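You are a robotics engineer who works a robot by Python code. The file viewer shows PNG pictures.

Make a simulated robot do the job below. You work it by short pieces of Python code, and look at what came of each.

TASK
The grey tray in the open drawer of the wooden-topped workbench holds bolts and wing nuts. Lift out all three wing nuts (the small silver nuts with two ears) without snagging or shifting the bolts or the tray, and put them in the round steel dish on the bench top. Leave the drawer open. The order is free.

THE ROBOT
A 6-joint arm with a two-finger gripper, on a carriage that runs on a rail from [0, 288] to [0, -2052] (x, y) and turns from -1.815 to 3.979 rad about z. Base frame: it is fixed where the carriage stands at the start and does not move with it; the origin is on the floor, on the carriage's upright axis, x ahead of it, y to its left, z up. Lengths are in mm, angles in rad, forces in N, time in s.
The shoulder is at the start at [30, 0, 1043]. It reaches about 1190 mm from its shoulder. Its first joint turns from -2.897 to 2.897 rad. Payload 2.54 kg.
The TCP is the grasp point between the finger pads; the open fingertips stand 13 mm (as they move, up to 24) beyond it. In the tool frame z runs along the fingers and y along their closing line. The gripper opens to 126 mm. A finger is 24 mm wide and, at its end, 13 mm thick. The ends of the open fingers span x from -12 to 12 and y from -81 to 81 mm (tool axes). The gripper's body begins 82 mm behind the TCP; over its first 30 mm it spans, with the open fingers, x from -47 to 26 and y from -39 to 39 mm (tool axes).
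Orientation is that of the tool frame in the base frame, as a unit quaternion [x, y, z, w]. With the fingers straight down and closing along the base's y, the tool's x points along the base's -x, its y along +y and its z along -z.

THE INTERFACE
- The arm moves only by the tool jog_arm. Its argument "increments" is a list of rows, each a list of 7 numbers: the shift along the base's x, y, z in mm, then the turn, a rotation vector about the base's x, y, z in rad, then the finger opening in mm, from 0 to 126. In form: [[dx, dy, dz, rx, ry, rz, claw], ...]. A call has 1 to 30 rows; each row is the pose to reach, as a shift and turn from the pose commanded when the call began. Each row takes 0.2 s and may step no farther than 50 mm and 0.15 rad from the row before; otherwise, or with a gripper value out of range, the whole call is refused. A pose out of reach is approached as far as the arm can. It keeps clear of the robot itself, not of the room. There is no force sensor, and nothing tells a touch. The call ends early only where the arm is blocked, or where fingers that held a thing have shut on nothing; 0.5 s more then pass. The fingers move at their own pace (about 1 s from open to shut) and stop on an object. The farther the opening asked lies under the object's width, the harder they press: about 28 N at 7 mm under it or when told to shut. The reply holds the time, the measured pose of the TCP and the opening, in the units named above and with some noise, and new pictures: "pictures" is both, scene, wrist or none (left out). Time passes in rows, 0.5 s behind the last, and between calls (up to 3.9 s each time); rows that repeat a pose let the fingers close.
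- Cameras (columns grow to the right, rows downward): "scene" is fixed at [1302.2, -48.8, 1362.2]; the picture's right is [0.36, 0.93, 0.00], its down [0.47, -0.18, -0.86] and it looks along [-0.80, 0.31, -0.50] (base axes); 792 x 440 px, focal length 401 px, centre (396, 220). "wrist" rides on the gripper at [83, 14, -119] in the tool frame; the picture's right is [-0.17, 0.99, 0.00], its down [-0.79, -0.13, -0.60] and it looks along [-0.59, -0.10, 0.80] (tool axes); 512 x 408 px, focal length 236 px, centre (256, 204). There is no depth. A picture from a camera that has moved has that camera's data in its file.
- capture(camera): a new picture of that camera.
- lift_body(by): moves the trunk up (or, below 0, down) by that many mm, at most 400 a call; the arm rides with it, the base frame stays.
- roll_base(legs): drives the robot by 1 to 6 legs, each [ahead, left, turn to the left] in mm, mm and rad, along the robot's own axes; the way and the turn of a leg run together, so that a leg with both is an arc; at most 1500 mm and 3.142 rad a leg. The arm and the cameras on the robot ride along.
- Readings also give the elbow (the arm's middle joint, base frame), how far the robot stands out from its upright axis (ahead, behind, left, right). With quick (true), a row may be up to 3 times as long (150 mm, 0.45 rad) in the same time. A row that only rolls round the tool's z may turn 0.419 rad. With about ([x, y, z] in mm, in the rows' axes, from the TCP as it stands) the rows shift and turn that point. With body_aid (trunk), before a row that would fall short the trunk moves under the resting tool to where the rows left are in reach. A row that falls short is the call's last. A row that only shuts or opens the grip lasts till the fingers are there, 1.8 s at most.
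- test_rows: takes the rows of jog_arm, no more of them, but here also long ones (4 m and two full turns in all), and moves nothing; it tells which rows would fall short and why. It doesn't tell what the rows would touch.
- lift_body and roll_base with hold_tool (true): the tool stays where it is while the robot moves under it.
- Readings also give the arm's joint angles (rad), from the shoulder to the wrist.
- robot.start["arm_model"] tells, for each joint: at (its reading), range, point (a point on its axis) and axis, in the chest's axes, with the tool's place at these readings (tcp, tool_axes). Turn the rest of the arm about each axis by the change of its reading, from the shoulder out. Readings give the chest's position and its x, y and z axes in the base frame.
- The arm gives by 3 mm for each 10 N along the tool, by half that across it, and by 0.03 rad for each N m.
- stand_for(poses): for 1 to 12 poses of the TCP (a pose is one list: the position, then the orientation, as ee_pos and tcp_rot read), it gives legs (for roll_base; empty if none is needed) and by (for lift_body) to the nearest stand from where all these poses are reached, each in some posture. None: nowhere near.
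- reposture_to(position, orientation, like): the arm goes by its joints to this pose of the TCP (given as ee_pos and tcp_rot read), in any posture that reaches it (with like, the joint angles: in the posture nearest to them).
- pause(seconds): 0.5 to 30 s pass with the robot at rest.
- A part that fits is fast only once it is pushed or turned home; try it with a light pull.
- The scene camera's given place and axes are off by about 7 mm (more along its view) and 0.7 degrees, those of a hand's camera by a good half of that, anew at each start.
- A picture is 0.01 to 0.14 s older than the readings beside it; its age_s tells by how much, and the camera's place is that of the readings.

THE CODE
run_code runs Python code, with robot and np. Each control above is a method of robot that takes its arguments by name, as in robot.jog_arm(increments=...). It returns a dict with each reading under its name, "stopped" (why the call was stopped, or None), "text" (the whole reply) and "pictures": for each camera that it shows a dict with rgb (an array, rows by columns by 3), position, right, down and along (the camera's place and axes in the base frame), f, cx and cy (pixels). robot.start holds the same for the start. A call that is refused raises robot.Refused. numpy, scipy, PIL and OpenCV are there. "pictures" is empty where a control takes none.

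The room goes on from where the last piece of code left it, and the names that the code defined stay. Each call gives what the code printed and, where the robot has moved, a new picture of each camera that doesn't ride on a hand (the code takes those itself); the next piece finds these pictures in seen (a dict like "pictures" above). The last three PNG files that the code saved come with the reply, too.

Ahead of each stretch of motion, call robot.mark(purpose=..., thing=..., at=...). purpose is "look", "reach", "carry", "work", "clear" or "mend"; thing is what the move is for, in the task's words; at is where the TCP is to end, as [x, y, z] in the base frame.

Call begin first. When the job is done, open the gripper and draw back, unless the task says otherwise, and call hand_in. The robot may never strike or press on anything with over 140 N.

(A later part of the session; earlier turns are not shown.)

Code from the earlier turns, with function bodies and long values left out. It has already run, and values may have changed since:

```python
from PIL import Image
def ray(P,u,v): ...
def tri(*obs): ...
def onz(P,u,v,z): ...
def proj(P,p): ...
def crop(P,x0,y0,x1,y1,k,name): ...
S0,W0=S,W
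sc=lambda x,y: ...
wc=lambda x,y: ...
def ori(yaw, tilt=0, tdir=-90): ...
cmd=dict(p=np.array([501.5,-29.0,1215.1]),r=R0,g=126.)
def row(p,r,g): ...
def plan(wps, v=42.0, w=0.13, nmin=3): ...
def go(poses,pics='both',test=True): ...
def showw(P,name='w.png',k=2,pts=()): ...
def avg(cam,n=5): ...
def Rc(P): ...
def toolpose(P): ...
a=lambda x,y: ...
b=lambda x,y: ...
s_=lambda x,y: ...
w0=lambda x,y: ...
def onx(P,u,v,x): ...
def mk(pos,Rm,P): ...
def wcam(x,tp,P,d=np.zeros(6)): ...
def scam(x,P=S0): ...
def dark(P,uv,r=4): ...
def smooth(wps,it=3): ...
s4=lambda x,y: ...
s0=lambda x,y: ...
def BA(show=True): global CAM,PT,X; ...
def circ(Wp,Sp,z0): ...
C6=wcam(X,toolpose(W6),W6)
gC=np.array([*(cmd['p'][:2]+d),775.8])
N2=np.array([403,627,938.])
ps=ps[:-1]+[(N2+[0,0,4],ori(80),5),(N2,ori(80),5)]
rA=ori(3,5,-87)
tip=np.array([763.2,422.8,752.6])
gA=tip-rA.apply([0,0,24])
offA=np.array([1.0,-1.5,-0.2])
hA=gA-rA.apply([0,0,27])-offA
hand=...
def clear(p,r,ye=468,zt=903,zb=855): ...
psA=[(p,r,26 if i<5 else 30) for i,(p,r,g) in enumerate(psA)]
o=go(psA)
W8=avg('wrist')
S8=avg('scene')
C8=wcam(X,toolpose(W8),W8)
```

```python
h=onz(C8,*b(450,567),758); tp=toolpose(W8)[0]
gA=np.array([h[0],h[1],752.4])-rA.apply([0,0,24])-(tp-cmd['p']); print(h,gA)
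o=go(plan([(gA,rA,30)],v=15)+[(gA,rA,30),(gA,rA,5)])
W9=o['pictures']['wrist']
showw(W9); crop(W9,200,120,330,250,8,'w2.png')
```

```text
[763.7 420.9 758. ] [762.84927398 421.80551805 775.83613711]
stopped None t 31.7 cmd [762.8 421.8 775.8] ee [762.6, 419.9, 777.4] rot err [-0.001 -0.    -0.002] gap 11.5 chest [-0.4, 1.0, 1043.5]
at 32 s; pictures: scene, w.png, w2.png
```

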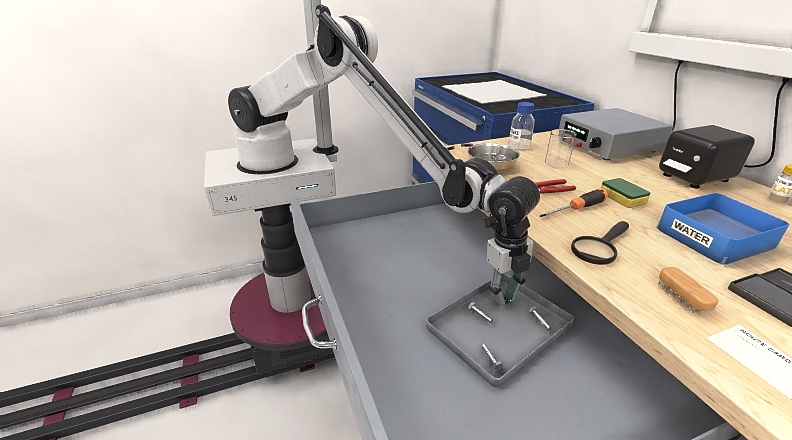

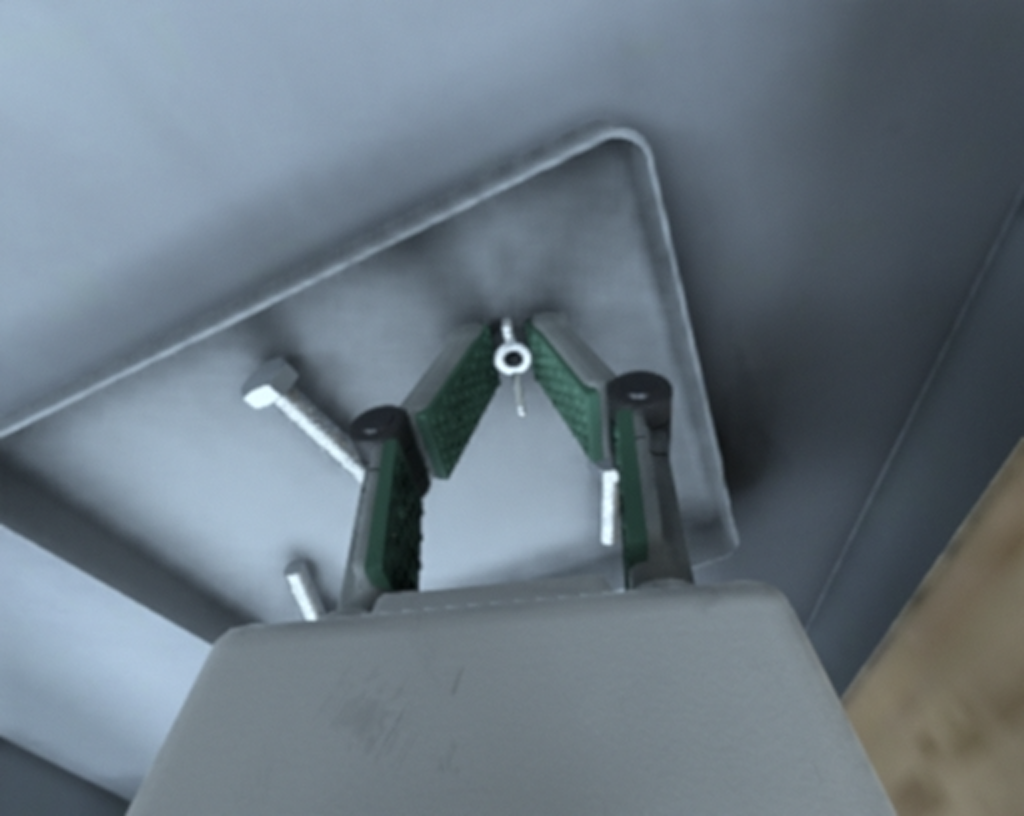

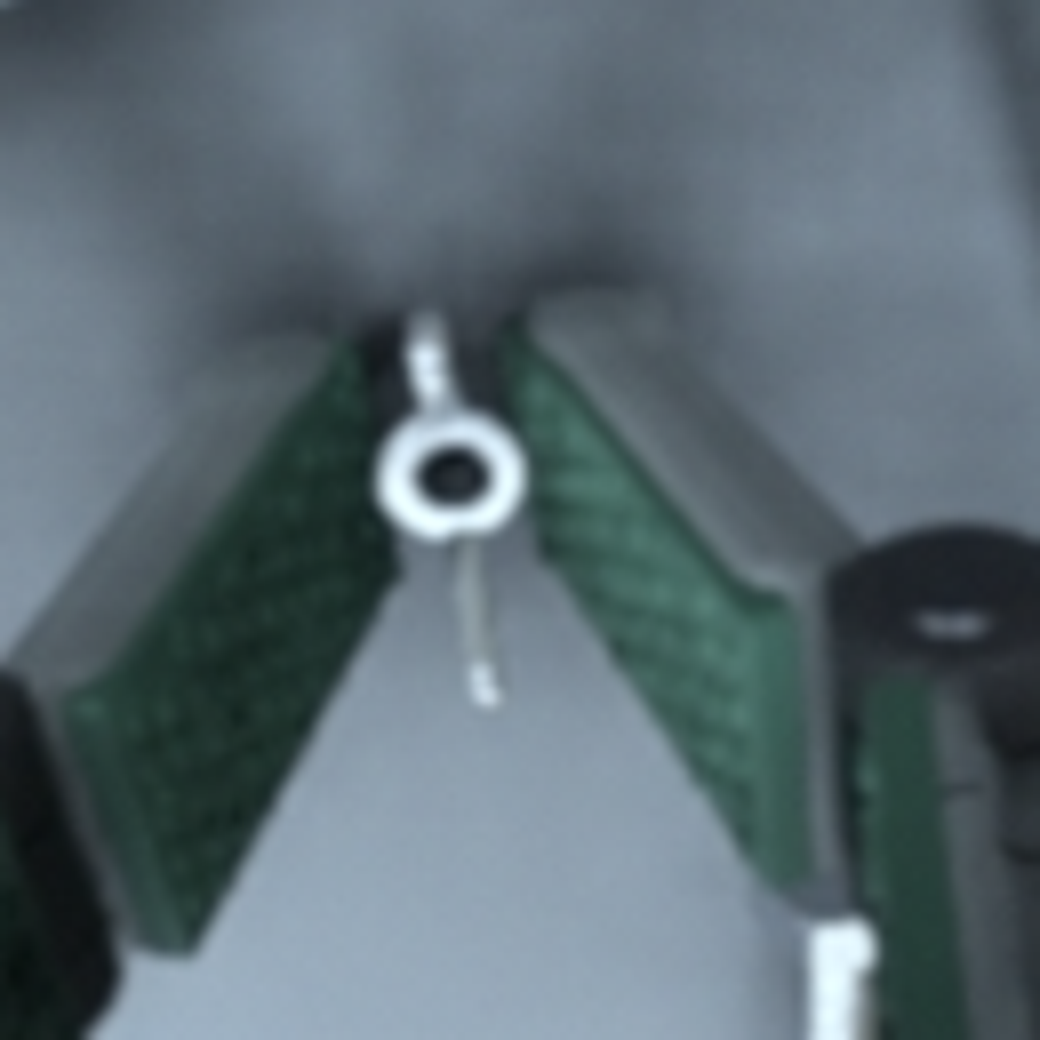

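```python
def pathA(N3):
    ps=plan(smooth([([762.8,413,840],rA,5),([760,396,935],rA,5),([700,420,1000],ori(20,2,-87),5),([540,570,996],ori(62),5),([415,604,985],ori(82),5),([N3[0],N3[1]+2,966],ori(83),5),(N3,ori(83),5)]),v=38)
    return ps[:-1]+[(N3+[0,0,4],ori(83),5),(N3,ori(83),5)]
for N3 in ([380,589,938.],[384,589,938.],[388,590,938.]):
    N3=np.array(N3); ps=pathA(N3)
    print(N3,len(ps),robot.test_rows(increments=[row(*q) for q in ps]+[row(N3+[0,0,15],ori(83),26),row(N3+[8,2,37],ori(83),26),row(N3+[35,-5,55],ori(83),26)])['text'][:150])
for p,r,g in ps: print(p.round(0),round(clear(p,r,ye=477)),end='; ')
```

```text
[380. 589. 938.] 21 would fall short: row 23 (row 23: the arm would meet the robot's body; short by 7.0 mm and 0.0 rad; another posture of the arm reaches the last pose; 
[384. 589. 938.] 21 every row is in reach
[388. 590. 938.] 21 every row is in reach
[763. 420. 788.] 17; [763. 417. 811.] 18; [762. 411. 847.] 22; [762. 405. 883.] 28; [757. 401. 918.] 42; [743. 403. 951.] 50; [720. 413. 976.] 60; [695. 430. 989.] 65; [668. 451. 995.] 69; [642. 475. 998.] 71; [615. 499. 998.] 71; [588. 523. 997.] 70; [560. 545. 996.] 69; [530. 564. 994.] 67; [498. 580. 992.] 65; [463. 591. 989.] 62; [428. 598. 984.] 57; [396. 596. 971.] 44; [388. 591. 950.] 23; [388. 590. 942.] 15; [388. 590. 938.] 11;
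at 32 s; pictures: scene
```

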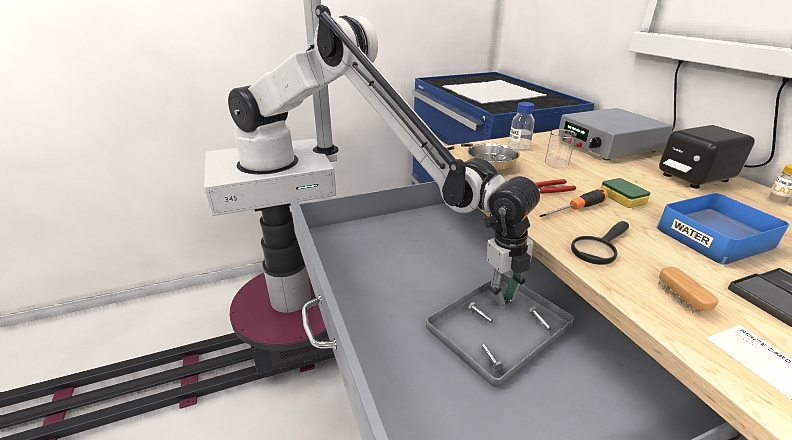

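```python
N3=np.array([387,589,938.])
robot.mark(purpose='carry',thing='wing nut',at=list(map(float,N3)))
o=go(pathA(N3))
showw(o['pictures']['wrist'])
```

```text
stopped None t 36.2 cmd [387. 589. 938.] ee [387.7, 587.7, 939.1] rot err [ 0.004  0.004 -0.004] gap 11.5 chest [-0.4, 1.0, 1043.6]
at 36 s; pictures: scene, w.png
```

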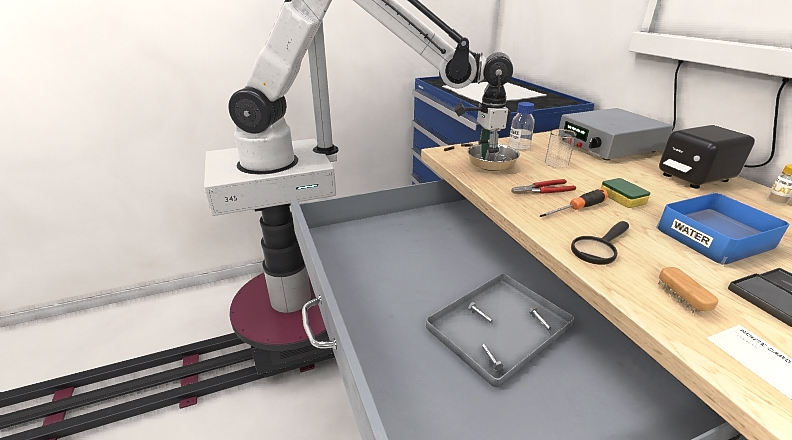

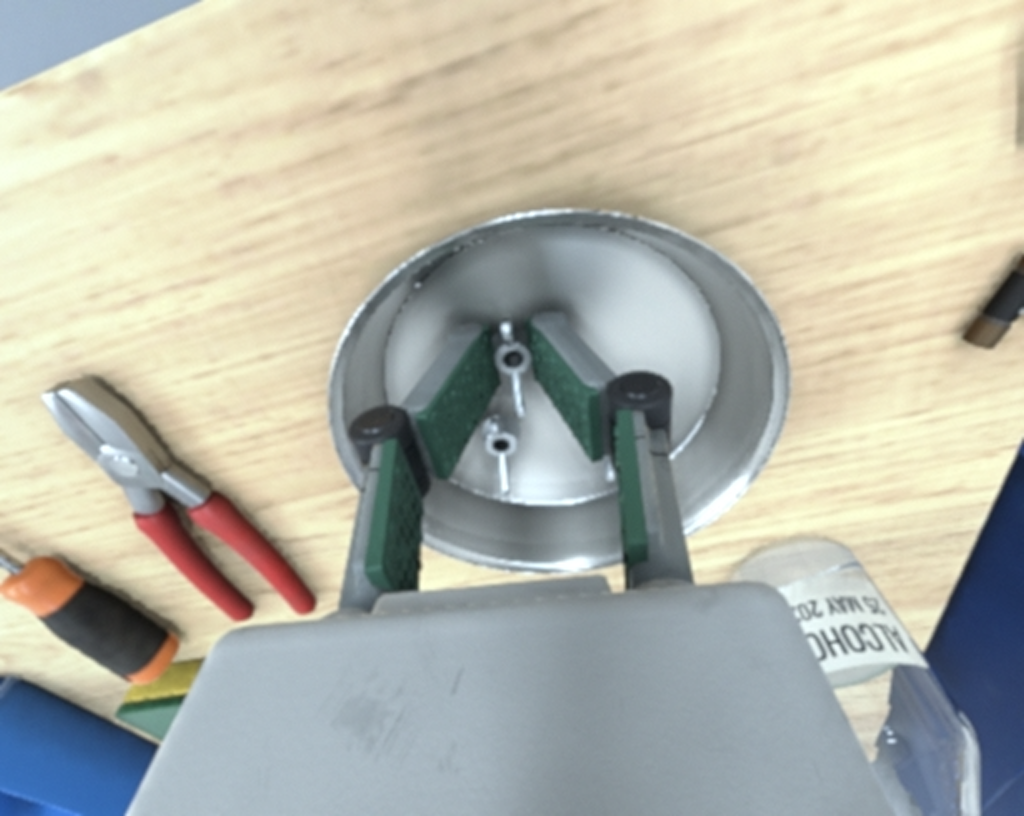

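```python
E=np.array([520,520,1080.])
ps=[(N3,ori(83),26)]+plan(smooth([([390,591,972],ori(83),26),([440,580,1003],ori(83),40),(E,ori(83),126)]),v=34)
ps=[(p,r,26 if p[2]<985 else g) for p,r,g in ps]
for p,r,g in ps: print(p.round(0),round(g),end='; ')
robot.mark(purpose='clear',thing='wing nut',at=list(map(float,E)))
o=go(ps)
WF=avg('wrist');SF=avg('scene');CF=wcam(X,toolpose(WF),WF)
showw(WF); u,v=proj(CF,[380,613,912]).astype(int); crop(WF,u-70,v-65,u+70,v+65,7,'w2.png')
Image.fromarray(np.hstack([S0['rgb'][260:400,410:590],SF['rgb'][260:400,410:590],np.clip(3*np.abs(S0['rgb'].astype(int)-SF['rgb']),0,255).astype(np.uint8)[260:400,410:590]])).resize((1620,420),Image.BICUBIC).save('s.png')
```

```text
[387. 589. 938.] 26; [388. 590. 948.] 26; [393. 590. 968.] 26; [416. 585. 988.] 33; [ 440.  576. 1005.] 46; [ 461.  563. 1024.] 64; [ 481.  549. 1042.] 84; [ 500.  535. 1061.] 105; [ 513.  525. 1074.] 119; [ 520.  520. 1080.] 126; stopped None t 39.0 cmd [ 520.  520. 1080.] ee [520.6, 519.1, 1079.6] rot err [-0.004 -0.001  0.002] gap 125.1 chest [-0.4, 1.0, 1043.5]
at 39 s; pictures: scene, w.png, w2.png, s.png
```

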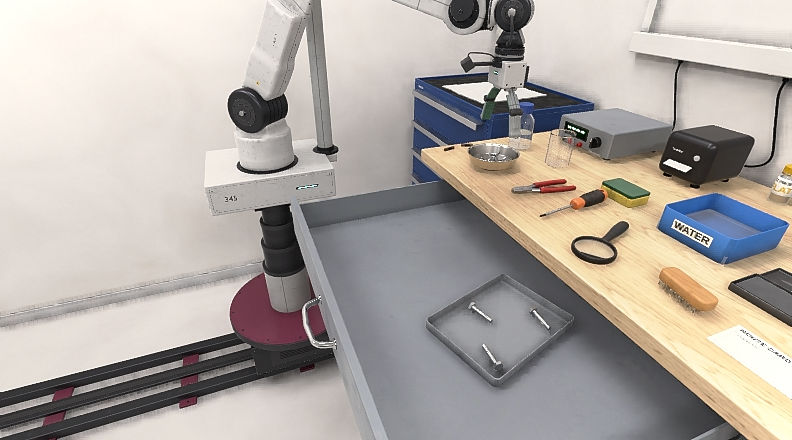

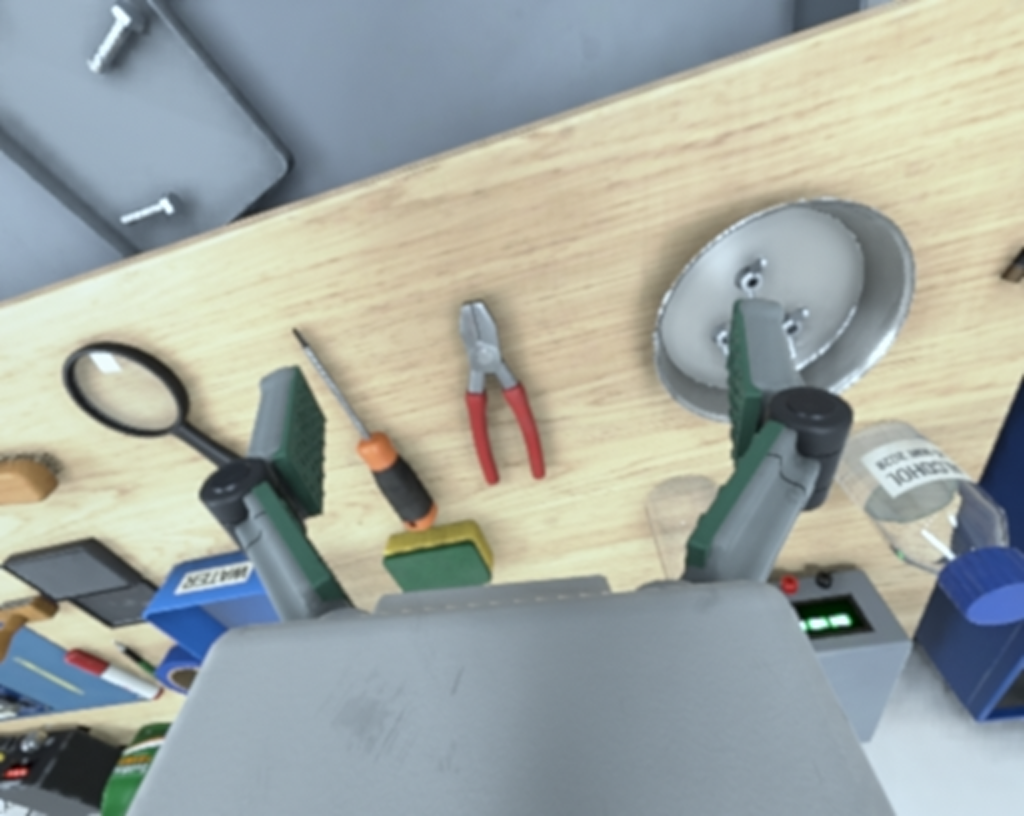

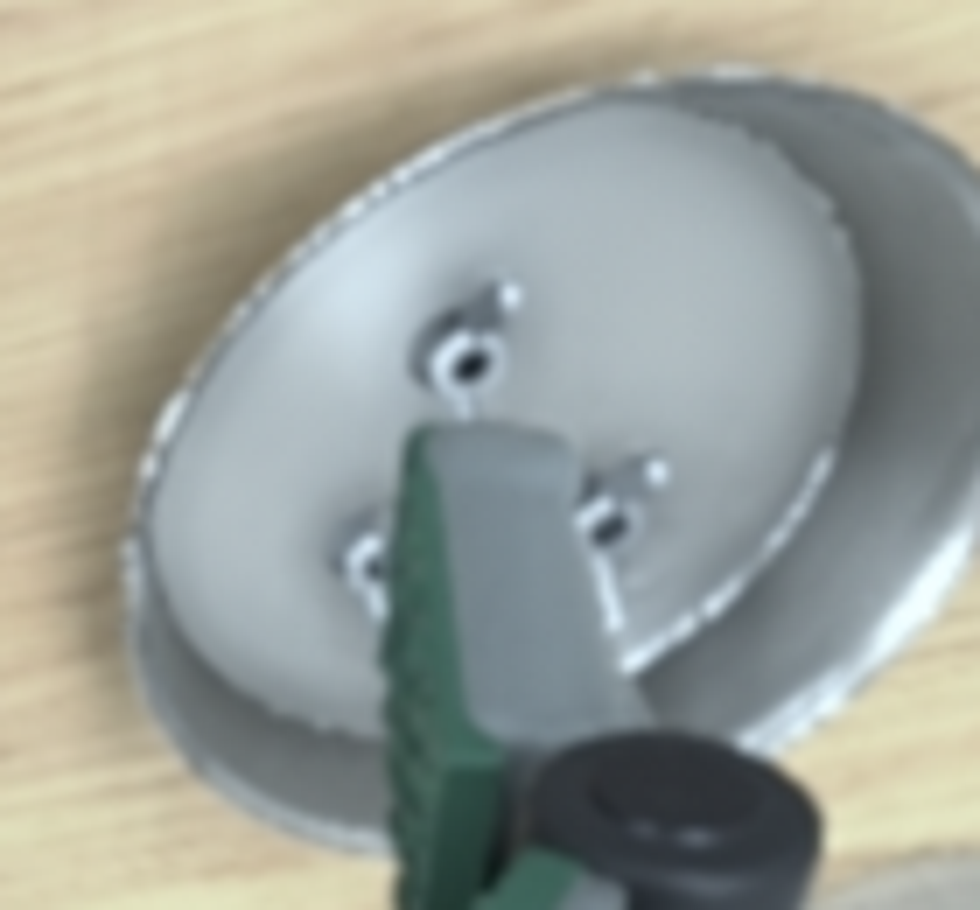

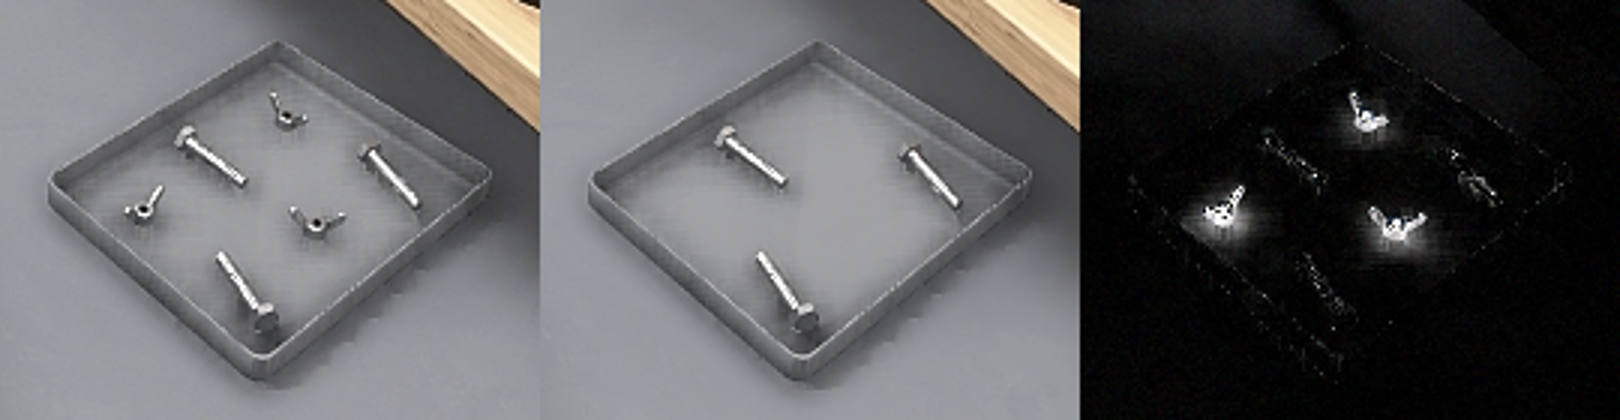

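Request:
hand_in()

```text
Handed in.
```

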